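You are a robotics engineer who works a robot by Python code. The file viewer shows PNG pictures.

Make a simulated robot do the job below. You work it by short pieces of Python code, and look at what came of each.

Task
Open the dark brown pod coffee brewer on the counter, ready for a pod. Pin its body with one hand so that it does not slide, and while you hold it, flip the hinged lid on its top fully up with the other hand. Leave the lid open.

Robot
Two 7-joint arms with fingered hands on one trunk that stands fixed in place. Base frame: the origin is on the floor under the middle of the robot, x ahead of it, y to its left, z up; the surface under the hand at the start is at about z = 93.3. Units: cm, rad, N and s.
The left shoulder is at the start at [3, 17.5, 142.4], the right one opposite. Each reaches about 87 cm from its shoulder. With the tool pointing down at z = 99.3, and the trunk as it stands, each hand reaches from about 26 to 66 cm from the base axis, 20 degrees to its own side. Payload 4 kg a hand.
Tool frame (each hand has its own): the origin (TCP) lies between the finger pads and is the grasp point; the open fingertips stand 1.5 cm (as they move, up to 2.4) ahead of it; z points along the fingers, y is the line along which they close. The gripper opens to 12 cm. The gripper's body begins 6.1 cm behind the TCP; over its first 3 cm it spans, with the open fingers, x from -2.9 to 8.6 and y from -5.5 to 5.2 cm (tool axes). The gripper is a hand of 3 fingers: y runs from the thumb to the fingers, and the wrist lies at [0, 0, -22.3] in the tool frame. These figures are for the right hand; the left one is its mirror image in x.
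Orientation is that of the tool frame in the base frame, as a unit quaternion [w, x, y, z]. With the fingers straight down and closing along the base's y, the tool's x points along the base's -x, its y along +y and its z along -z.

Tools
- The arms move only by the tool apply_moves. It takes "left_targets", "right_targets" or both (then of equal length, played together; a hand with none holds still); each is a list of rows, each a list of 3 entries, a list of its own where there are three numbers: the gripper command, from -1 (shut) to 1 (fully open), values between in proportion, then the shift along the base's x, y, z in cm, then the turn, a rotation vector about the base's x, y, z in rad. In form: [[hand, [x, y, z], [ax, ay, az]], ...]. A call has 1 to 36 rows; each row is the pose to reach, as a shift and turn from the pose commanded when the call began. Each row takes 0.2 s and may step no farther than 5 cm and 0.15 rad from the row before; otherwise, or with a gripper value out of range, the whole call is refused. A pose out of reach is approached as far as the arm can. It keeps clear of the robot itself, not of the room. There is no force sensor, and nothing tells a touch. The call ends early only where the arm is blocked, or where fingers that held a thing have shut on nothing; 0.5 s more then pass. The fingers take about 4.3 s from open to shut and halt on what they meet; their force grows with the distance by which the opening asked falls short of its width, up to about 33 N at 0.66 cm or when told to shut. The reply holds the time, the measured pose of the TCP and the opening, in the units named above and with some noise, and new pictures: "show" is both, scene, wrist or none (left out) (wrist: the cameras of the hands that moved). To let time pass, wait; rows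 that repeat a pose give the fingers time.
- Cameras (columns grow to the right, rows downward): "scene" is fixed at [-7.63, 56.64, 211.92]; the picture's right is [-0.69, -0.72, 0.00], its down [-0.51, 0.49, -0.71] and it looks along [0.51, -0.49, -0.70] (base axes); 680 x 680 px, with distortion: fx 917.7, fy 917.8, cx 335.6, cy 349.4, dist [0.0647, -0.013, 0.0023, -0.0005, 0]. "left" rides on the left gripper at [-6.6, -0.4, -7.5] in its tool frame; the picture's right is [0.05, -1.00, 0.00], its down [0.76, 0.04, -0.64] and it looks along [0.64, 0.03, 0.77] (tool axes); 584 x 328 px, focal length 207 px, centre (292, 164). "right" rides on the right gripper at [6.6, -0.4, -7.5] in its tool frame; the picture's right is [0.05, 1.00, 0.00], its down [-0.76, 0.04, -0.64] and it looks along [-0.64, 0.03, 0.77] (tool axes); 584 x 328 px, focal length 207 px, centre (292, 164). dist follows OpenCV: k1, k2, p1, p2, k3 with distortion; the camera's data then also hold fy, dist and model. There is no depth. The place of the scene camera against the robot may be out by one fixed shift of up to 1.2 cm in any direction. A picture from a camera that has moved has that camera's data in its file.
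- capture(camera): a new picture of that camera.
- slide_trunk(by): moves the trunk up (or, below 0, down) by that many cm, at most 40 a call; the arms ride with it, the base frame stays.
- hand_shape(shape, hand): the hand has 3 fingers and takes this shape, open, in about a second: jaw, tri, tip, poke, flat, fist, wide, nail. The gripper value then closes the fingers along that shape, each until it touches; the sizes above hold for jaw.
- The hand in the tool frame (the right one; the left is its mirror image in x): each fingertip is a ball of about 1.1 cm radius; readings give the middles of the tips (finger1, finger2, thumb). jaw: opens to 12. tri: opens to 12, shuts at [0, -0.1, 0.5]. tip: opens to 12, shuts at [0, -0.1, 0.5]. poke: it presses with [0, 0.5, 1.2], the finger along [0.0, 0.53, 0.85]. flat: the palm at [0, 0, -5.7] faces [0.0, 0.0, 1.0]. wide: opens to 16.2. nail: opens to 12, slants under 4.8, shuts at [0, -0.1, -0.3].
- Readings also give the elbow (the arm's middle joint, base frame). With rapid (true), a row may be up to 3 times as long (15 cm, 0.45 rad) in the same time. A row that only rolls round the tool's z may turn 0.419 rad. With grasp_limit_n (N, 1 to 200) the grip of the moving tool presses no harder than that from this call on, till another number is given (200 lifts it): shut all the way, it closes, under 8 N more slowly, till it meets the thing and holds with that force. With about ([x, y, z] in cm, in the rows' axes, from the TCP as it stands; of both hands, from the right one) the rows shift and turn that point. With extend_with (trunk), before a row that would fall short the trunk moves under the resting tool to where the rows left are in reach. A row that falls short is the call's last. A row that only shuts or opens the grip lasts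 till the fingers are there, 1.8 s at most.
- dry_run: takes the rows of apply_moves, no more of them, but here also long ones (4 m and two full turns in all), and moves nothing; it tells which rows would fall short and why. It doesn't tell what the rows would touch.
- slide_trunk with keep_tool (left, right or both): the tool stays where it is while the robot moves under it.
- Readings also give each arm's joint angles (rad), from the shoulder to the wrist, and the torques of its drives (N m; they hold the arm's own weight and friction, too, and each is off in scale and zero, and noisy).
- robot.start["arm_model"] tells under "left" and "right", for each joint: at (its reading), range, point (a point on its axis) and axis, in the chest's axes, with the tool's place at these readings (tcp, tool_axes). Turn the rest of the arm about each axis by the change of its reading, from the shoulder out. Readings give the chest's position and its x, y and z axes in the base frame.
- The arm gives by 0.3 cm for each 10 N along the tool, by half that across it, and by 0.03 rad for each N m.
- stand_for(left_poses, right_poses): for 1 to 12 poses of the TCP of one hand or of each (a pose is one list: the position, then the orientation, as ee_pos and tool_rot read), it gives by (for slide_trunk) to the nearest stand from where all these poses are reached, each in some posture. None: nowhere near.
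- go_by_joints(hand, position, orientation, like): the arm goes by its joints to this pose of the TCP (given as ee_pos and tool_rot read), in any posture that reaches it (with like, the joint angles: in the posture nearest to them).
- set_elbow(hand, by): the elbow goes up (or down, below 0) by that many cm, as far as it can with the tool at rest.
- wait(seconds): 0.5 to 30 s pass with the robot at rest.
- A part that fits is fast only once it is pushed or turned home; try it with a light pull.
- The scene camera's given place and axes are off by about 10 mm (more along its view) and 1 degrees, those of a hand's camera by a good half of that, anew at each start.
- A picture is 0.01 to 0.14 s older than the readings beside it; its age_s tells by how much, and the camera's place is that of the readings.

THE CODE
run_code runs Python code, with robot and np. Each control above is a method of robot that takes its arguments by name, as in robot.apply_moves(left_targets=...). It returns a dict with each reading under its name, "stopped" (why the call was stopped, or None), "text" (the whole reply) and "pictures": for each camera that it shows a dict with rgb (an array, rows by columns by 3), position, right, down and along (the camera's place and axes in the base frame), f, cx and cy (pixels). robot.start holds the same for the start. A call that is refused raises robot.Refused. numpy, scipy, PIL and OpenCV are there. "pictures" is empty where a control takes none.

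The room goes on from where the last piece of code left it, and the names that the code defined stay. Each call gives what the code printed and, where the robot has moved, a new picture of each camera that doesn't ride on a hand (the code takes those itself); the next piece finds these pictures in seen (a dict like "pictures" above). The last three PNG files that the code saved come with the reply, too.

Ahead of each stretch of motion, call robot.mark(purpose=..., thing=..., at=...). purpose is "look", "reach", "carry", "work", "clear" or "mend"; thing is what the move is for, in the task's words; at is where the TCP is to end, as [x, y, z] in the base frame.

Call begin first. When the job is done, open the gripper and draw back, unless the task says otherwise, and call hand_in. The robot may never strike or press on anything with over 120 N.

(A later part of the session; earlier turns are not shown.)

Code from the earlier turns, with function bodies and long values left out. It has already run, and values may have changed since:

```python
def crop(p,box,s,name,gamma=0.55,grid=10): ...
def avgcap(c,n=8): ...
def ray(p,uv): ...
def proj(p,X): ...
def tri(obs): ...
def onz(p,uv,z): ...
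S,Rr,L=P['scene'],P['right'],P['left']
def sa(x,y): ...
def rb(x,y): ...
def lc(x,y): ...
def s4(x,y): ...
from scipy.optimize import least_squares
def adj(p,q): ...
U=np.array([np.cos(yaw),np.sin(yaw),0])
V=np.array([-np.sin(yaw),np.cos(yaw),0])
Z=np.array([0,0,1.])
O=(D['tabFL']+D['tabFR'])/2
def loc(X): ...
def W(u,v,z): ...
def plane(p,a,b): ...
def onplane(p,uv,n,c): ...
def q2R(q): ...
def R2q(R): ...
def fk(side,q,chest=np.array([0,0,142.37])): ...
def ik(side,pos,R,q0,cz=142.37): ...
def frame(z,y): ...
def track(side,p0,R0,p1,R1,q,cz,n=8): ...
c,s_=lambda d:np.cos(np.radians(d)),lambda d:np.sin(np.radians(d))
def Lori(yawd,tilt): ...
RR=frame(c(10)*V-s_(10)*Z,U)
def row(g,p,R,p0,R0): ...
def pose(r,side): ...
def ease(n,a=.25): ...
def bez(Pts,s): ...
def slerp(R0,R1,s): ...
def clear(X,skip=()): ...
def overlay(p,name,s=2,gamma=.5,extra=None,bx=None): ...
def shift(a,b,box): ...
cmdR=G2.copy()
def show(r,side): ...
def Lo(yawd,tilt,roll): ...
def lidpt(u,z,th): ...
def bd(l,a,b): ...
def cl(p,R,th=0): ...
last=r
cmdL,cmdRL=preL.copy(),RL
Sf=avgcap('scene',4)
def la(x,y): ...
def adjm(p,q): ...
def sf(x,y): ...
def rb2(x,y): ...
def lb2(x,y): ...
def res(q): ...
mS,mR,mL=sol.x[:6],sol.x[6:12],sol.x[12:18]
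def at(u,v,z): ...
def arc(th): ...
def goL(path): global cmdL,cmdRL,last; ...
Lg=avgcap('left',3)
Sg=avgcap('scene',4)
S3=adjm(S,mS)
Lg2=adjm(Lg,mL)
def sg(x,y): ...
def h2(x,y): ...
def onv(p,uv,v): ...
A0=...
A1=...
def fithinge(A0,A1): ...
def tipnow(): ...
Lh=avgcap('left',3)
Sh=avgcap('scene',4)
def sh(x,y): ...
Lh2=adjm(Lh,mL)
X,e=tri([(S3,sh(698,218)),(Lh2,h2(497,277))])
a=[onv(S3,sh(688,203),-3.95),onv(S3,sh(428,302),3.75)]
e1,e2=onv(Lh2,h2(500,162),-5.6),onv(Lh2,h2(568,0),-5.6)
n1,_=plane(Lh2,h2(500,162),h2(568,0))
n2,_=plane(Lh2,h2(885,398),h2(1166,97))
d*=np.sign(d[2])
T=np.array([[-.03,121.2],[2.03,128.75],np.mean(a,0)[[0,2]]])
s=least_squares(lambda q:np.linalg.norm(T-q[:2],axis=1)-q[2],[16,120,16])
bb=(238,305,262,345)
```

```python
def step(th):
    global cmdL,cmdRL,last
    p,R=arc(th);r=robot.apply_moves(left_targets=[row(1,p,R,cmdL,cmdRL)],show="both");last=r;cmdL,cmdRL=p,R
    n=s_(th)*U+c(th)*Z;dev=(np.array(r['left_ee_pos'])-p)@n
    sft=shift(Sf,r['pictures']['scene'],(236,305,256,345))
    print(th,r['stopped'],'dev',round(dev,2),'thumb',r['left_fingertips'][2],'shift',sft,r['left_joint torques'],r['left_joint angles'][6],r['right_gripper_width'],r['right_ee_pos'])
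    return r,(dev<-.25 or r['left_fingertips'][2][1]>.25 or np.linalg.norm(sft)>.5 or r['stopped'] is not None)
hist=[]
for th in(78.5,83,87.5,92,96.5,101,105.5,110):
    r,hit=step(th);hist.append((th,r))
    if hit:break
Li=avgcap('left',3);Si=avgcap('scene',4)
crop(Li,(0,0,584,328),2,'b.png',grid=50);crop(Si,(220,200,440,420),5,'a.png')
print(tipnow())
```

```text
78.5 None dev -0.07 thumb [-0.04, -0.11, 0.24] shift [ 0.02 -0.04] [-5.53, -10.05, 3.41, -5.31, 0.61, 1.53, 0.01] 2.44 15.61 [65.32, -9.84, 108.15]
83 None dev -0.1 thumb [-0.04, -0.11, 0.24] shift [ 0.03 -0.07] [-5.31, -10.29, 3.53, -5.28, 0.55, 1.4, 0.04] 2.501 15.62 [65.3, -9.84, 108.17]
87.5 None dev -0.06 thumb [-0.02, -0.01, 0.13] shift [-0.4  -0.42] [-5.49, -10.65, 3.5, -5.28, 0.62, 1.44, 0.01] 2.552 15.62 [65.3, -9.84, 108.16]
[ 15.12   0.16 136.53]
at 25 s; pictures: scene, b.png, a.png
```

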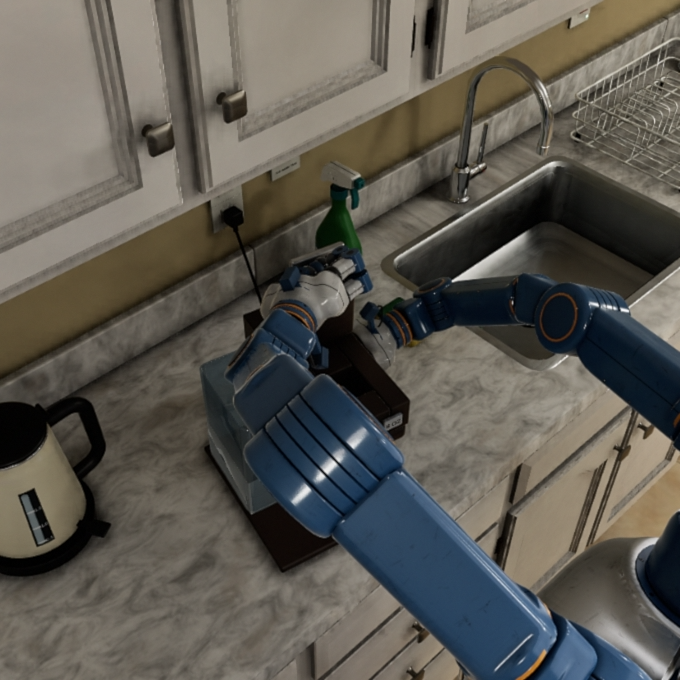

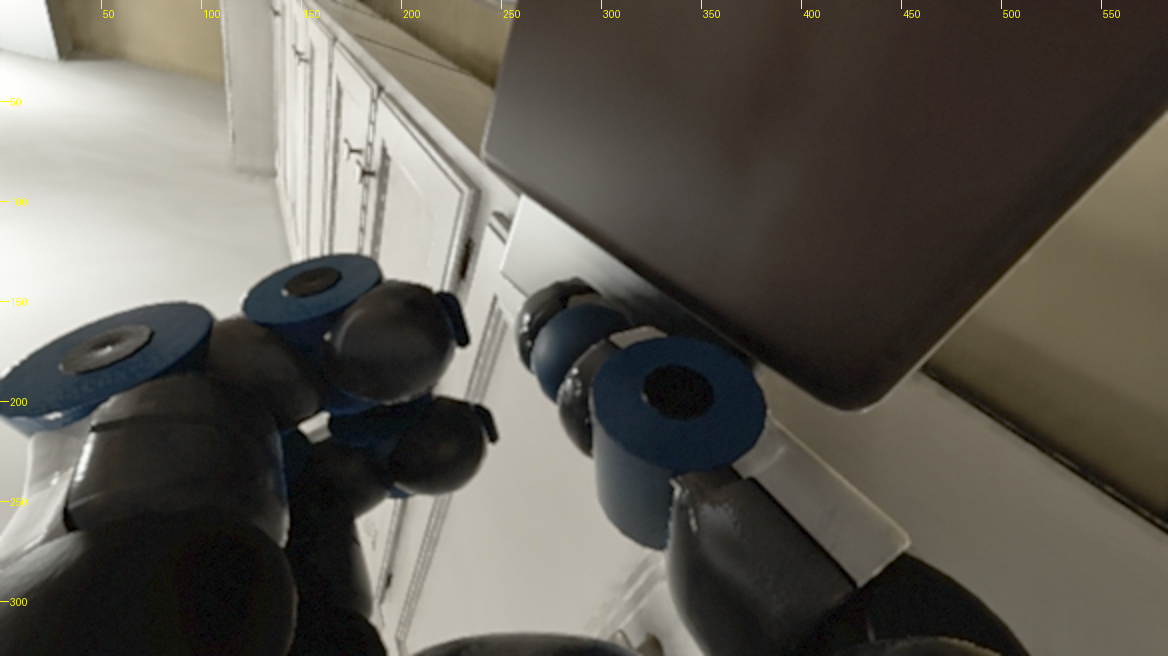

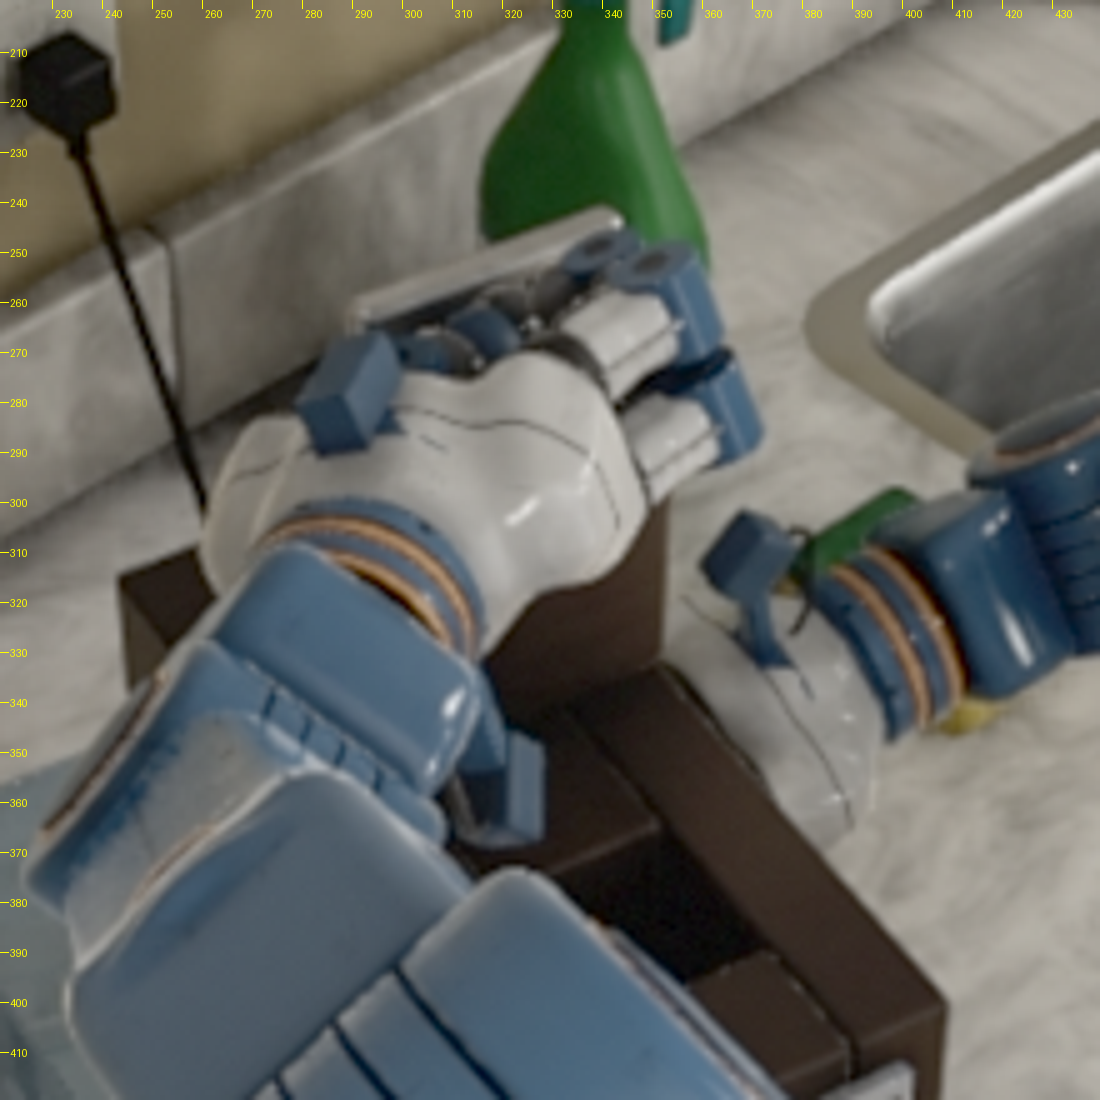

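```python
bb=(392,380,420,425)
print([shift(Sh,h[1]['pictures']['scene'],bb) for h in hist],shift(Sh,Si,bb))
def step(th):
    global cmdL,cmdRL,last
    p,R=arc(th);r=robot.apply_moves(left_targets=[row(1,p,R,cmdL,cmdRL)],show="both");last=r;cmdL,cmdRL=p,R
    n=s_(th)*U+c(th)*Z;dev=(np.array(r['left_ee_pos'])-p)@n
    sft=shift(Sh,r['pictures']['scene'],bb)
    print(th,r['stopped'],'dev',round(dev,2),'thumb',r['left_fingertips'][2],'shift',sft,r['left_joint torques'],r['left_joint angles'][6],r['right_gripper_width'],r['right_ee_pos'])
    return r,(dev<-.25 or r['left_fingertips'][2][1]>.25 or np.linalg.norm(sft)>.5 or r['stopped'] is not None)
if np.linalg.norm(shift(Sh,Si,bb))<.3:
  for th in(92,96.5,101,105.5,110):
    r,hit=step(th);hist.append((th,r))
    if hit:break
Li=avgcap('left',3);Si=avgcap('scene',4)
crop(Li,(0,0,584,328),2,'b.png',grid=50);crop(Si,(200,180,440,440),4,'a.png')
print(tipnow())
```

```text
[array([0.01, 0.  ], dtype=float32), array([0.  , 0.01], dtype=float32), array([0., 0.], dtype=float32)] [0.   0.03]
92 None dev -0.12 thumb [0.0, -0.02, 0.18] shift [0.01 0.01] [-5.19, -10.95, 3.72, -5.48, 0.66, 1.29, 0.0] 2.604 15.62 [65.3, -9.84, 108.16]
96.5 None dev -0.3 thumb [0.02, 0.35, -0.12] shift [ 0.02 -0.23] [-5.55, -11.14, 3.76, -7.54, 1.18, 0.86, 0.01] 2.663 15.63 [65.31, -9.84, 108.17]
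[ 17.03   0.15 136.76]
at 26 s; pictures: scene, b.png, a.png
```

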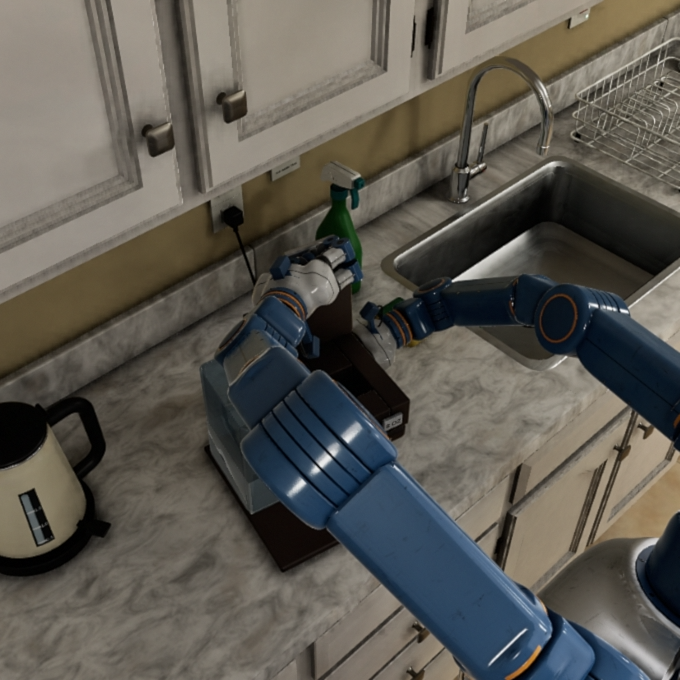

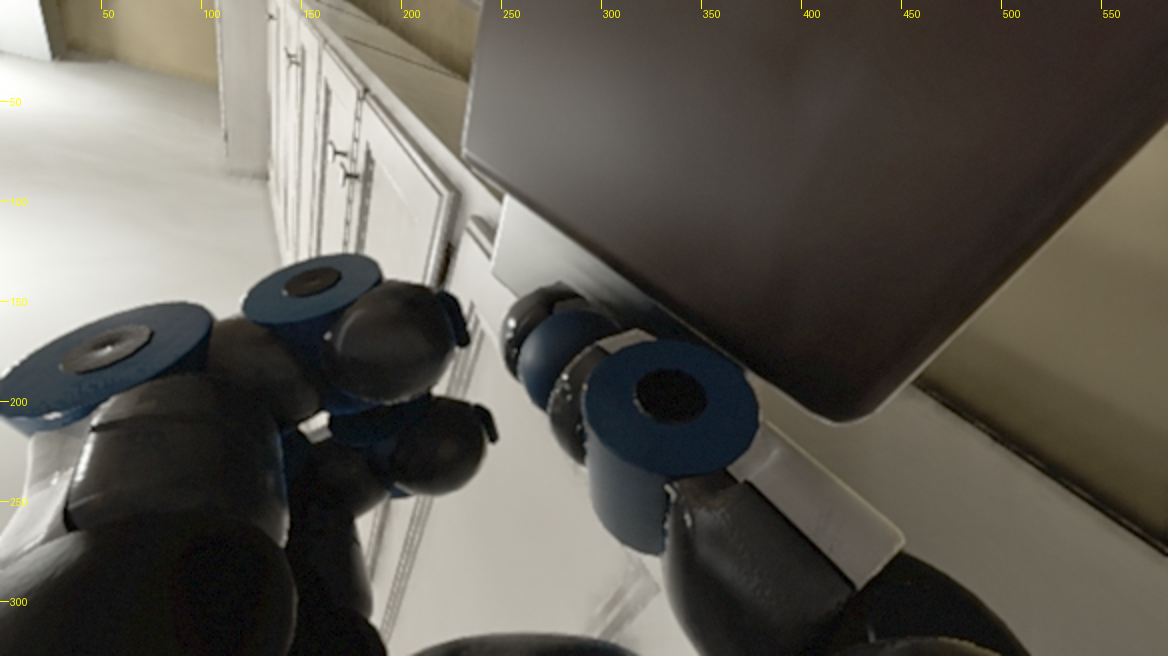

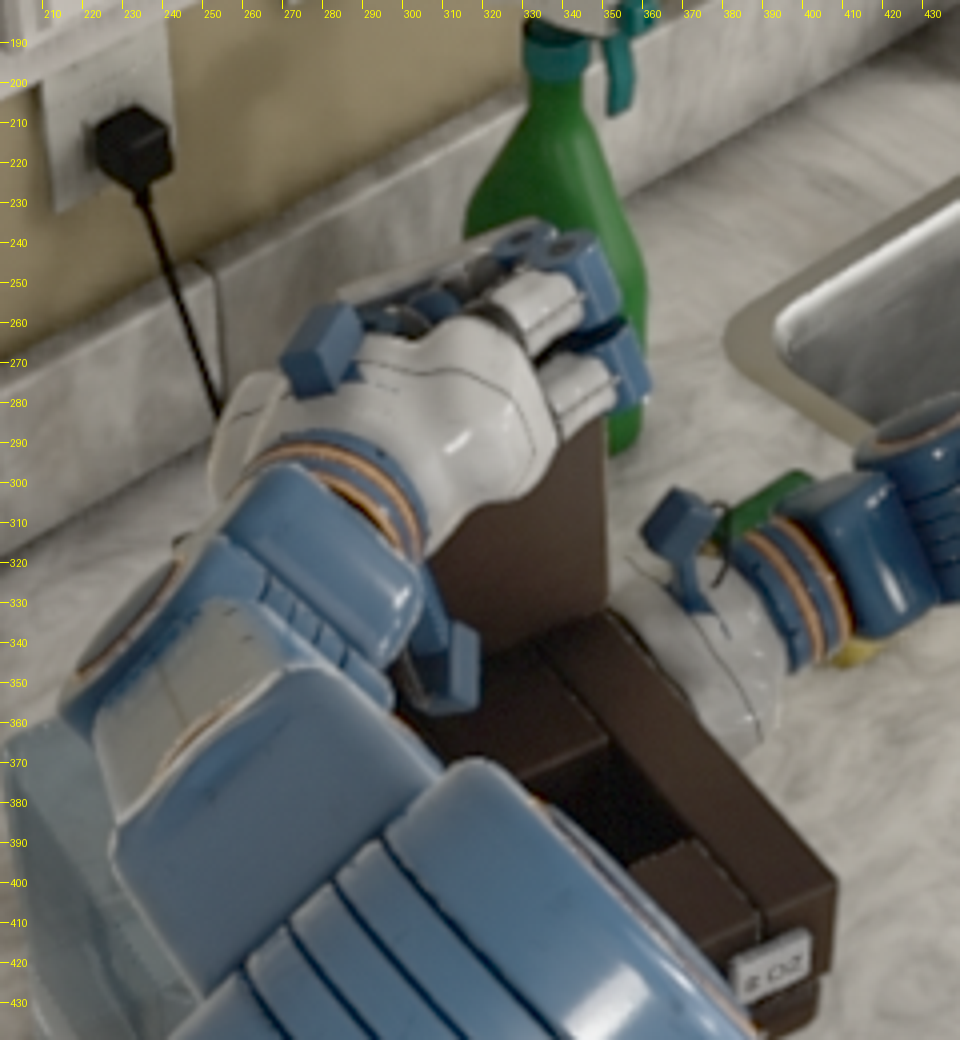

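```python
Li2=adjm(Li,mL)
n1,_=plane(Li2,h2(463,150),h2(481,0));n2,_=plane(Li2,h2(885,402),h2(1166,120));d=np.cross(n1,n2);d*=np.sign(d[2]);print('lid angle',np.degrees(np.arctan2(d[2],-d@U)))
end=W(1,20,140)
path=[(bez([cmdL,W(6,3,138),end],s),cmdRL) for s in ease(10,.35)]
t=robot.dry_run(left_targets=[row(1,p,R,cmdL,cmdRL) for p,R in path])['text'];print(t)
assert t.startswith('every row')
robot.mark(purpose="clear",thing="hinged lid",at=[float(x) for x in end])
r=goL(path)
Lj=avgcap('left',3);Sj=avgcap('scene',4)
crop(Lj,(0,0,584,328),2,'b.png',grid=50);crop(Sj,(200,200,440,480),4,'a.png')
```

```text
lid angle 96.21483746445217
every row is in reach
left fingertips at the last pose, as now bent (base frame): [[45.5, 18.5, 140.0], [46.6, 18.9, 142.7], [48.8, 18.6, 140.1]]
28.9
  None
  ee_pos: [49.1, 18.73, 139.95]
  tool_rot: [0.43, 0.723, -0.227, 0.49]
  gripper_width: 0.0
  fingertips: [[-1.51, 2.82, -1.74], [1.49, 2.82, -1.75], [-0.01, -0.06, 0.2]]
  joint angles: [0.468, 0.213, 0.063, 1.97, 1.285, 1.159, 2.852]
  joint torques: [-3.98, -8.18, 2.15, -5.18, 1.01, 1.1, 0.01]
  elbow: [12.26, 32.57, 160.76]
  [0.07, -0.14, 132.43]
28.9
  None
  ee_pos: [65.33, -9.85, 108.15]
  tool_rot: [-0.406, 0.596, 0.479, 0.5]
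  gripper_width: 15.67
  fingertips: [[1.51, 8.83, -0.83], [-1.43, 8.24, -0.28], [0.06, -9.0, -1.03]]
  joint angles: [0.382, 1.48, 0.154, 0.684, 0.935, 1.314, -0.613]
  joint torques: [-9.92, -11.82, 3.81, -3.71, 0.66, 1.32, -0.02]
  elbow: [34.38, -28.47, 127.74]
  [0.07, -0.14, 132.43]
dev [-0.02  0.2  -0.05]
at 29 s; pictures: scene, b.png, a.png
```

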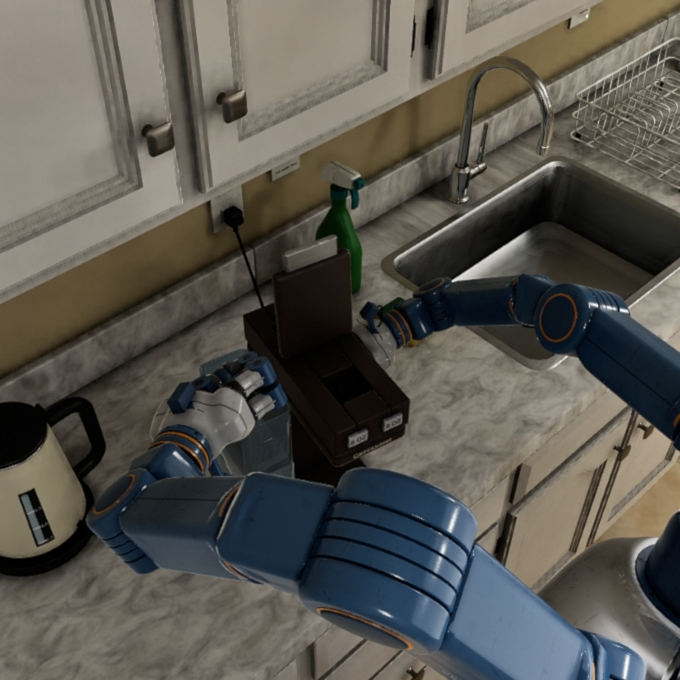

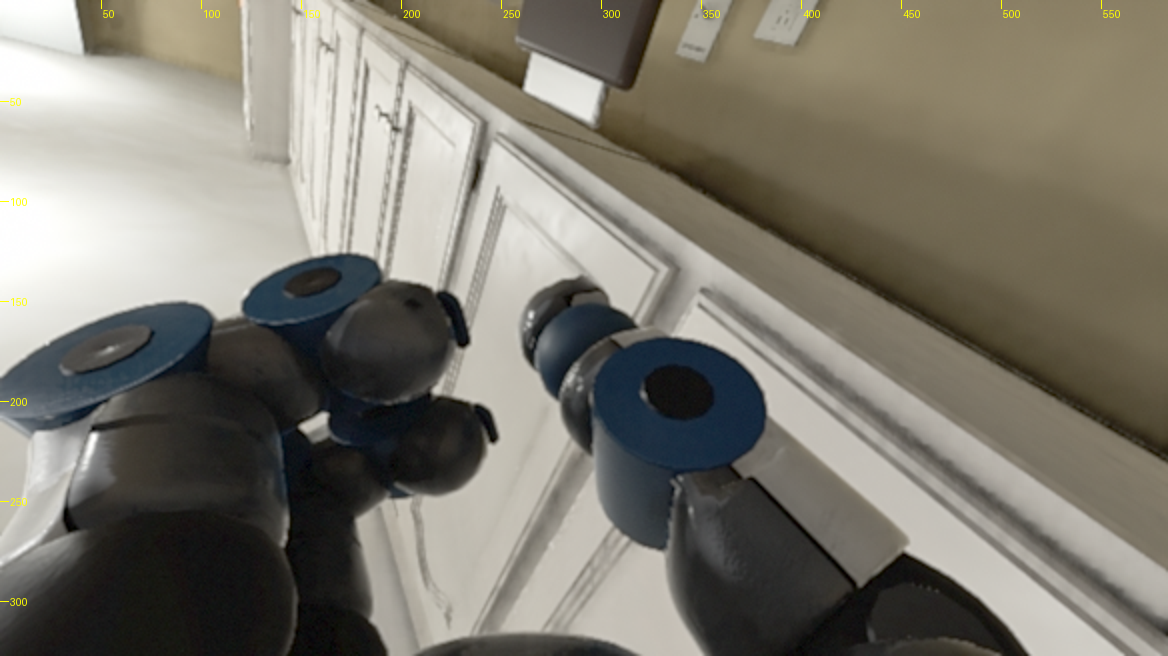

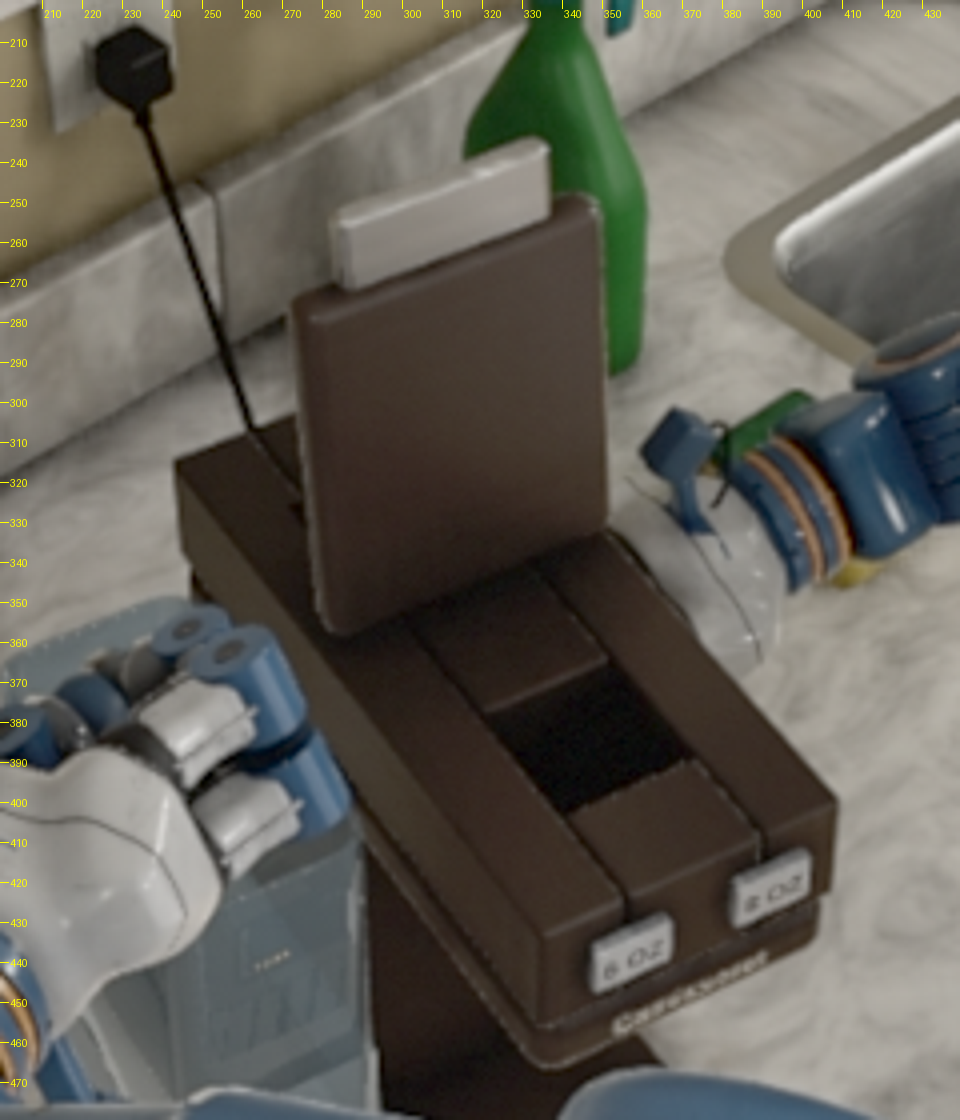

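```python
endR=W(17,-22,115)
robot.mark(purpose="clear",thing="body of the pod coffee brewer",at=[float(x) for x in endR])
zt=RR.apply([0,0,1])
rows=[row(1,cmdR,RR,cmdR,RR)]+[row(1,bez([cmdR,cmdR-12*zt,endR],s),RR,cmdR,RR) for s in ease(9,.4)]
t=robot.dry_run(right_targets=rows)['text'];print(t);assert t.startswith('every row')
r=robot.apply_moves(right_targets=rows);show(r,'right');show(r,'left')
Sk=avgcap('scene',5)
print('lid',shift(Sj,Sk,(268,228,355,300)),'body vs start',shift(S,Sk,(340,438,400,465)),'kettle',shift(S,Sk,(5,400,70,560)))
crop(Sk,(200,200,480,480),4,'a.png')
```

```text
every row is in reach
right fingertips at the last pose, as now bent (base frame): [[64.6, -28.2, 116.6], [64.0, -28.1, 113.6], [47.0, -25.0, 115.2]]
31.9
  None
  ee_pos: [56.02, -25.94, 115.01]
  tool_rot: [-0.406, 0.597, 0.48, 0.499]
  gripper_width: 16.06
  fingertips: [[1.55, 8.94, -0.9], [-1.54, 8.95, -0.84], [0.01, -9.09, -1.2]]
  joint angles: [0.628, 1.094, 0.066, 1.089, 0.904, 1.511, -0.752]
  joint torques: [-6.18, -12.86, 3.15, -6.65, 1.12, 1.29, 0.09]
  elbow: [28.35, -38.58, 137.63]
  [-0.0, 0.08, 132.55]
31.9
  None
  ee_pos: [49.07, 18.78, 139.92]
  tool_rot: [0.43, 0.724, -0.226, 0.49]
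  gripper_width: 0.0
  fingertips: [[-1.51, 2.82, -1.74], [1.49, 2.82, -1.75], [-0.01, -0.06, 0.2]]
  joint angles: [0.468, 0.213, 0.063, 1.97, 1.286, 1.159, 2.85]
  joint torques: [-3.74, -8.66, 2.18, -5.32, 0.9, 1.05, 0.05]
  elbow: [12.26, 32.57, 160.76]
  [-0.0, 0.08, 132.55]
lid [ 0.03 -0.01] body vs start [ 0.2 -0.4] kettle [-0.03  0.06]
at 32 s; pictures: scene, a.png
```

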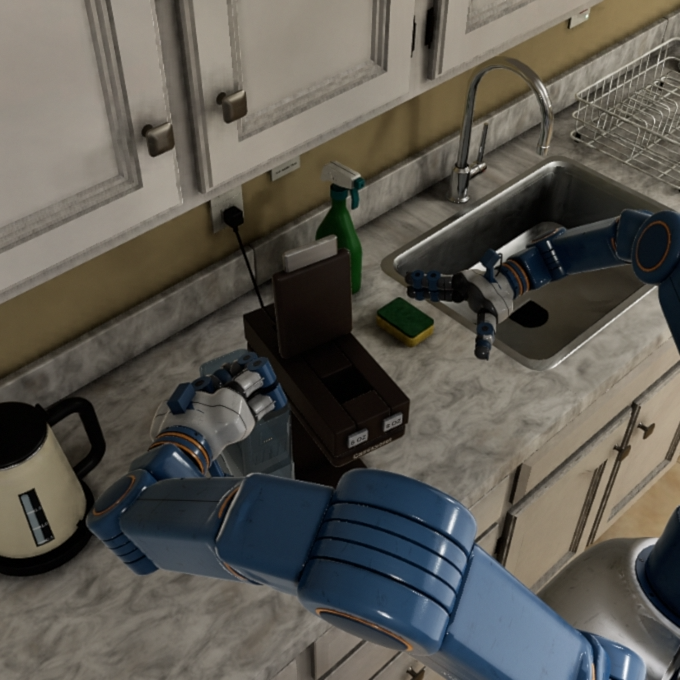

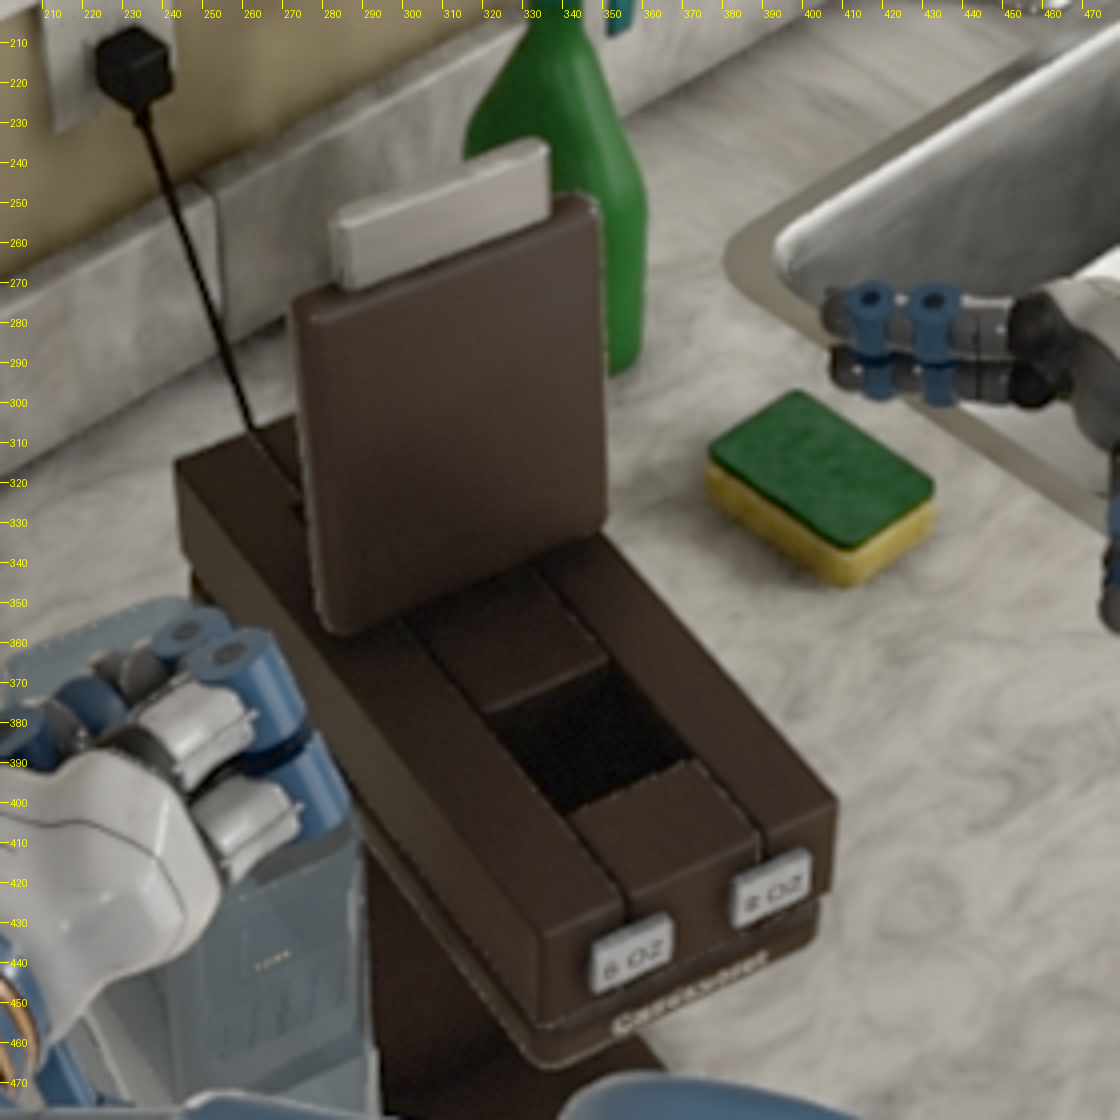

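Request:
hand_in()

```text
Handed in.
```

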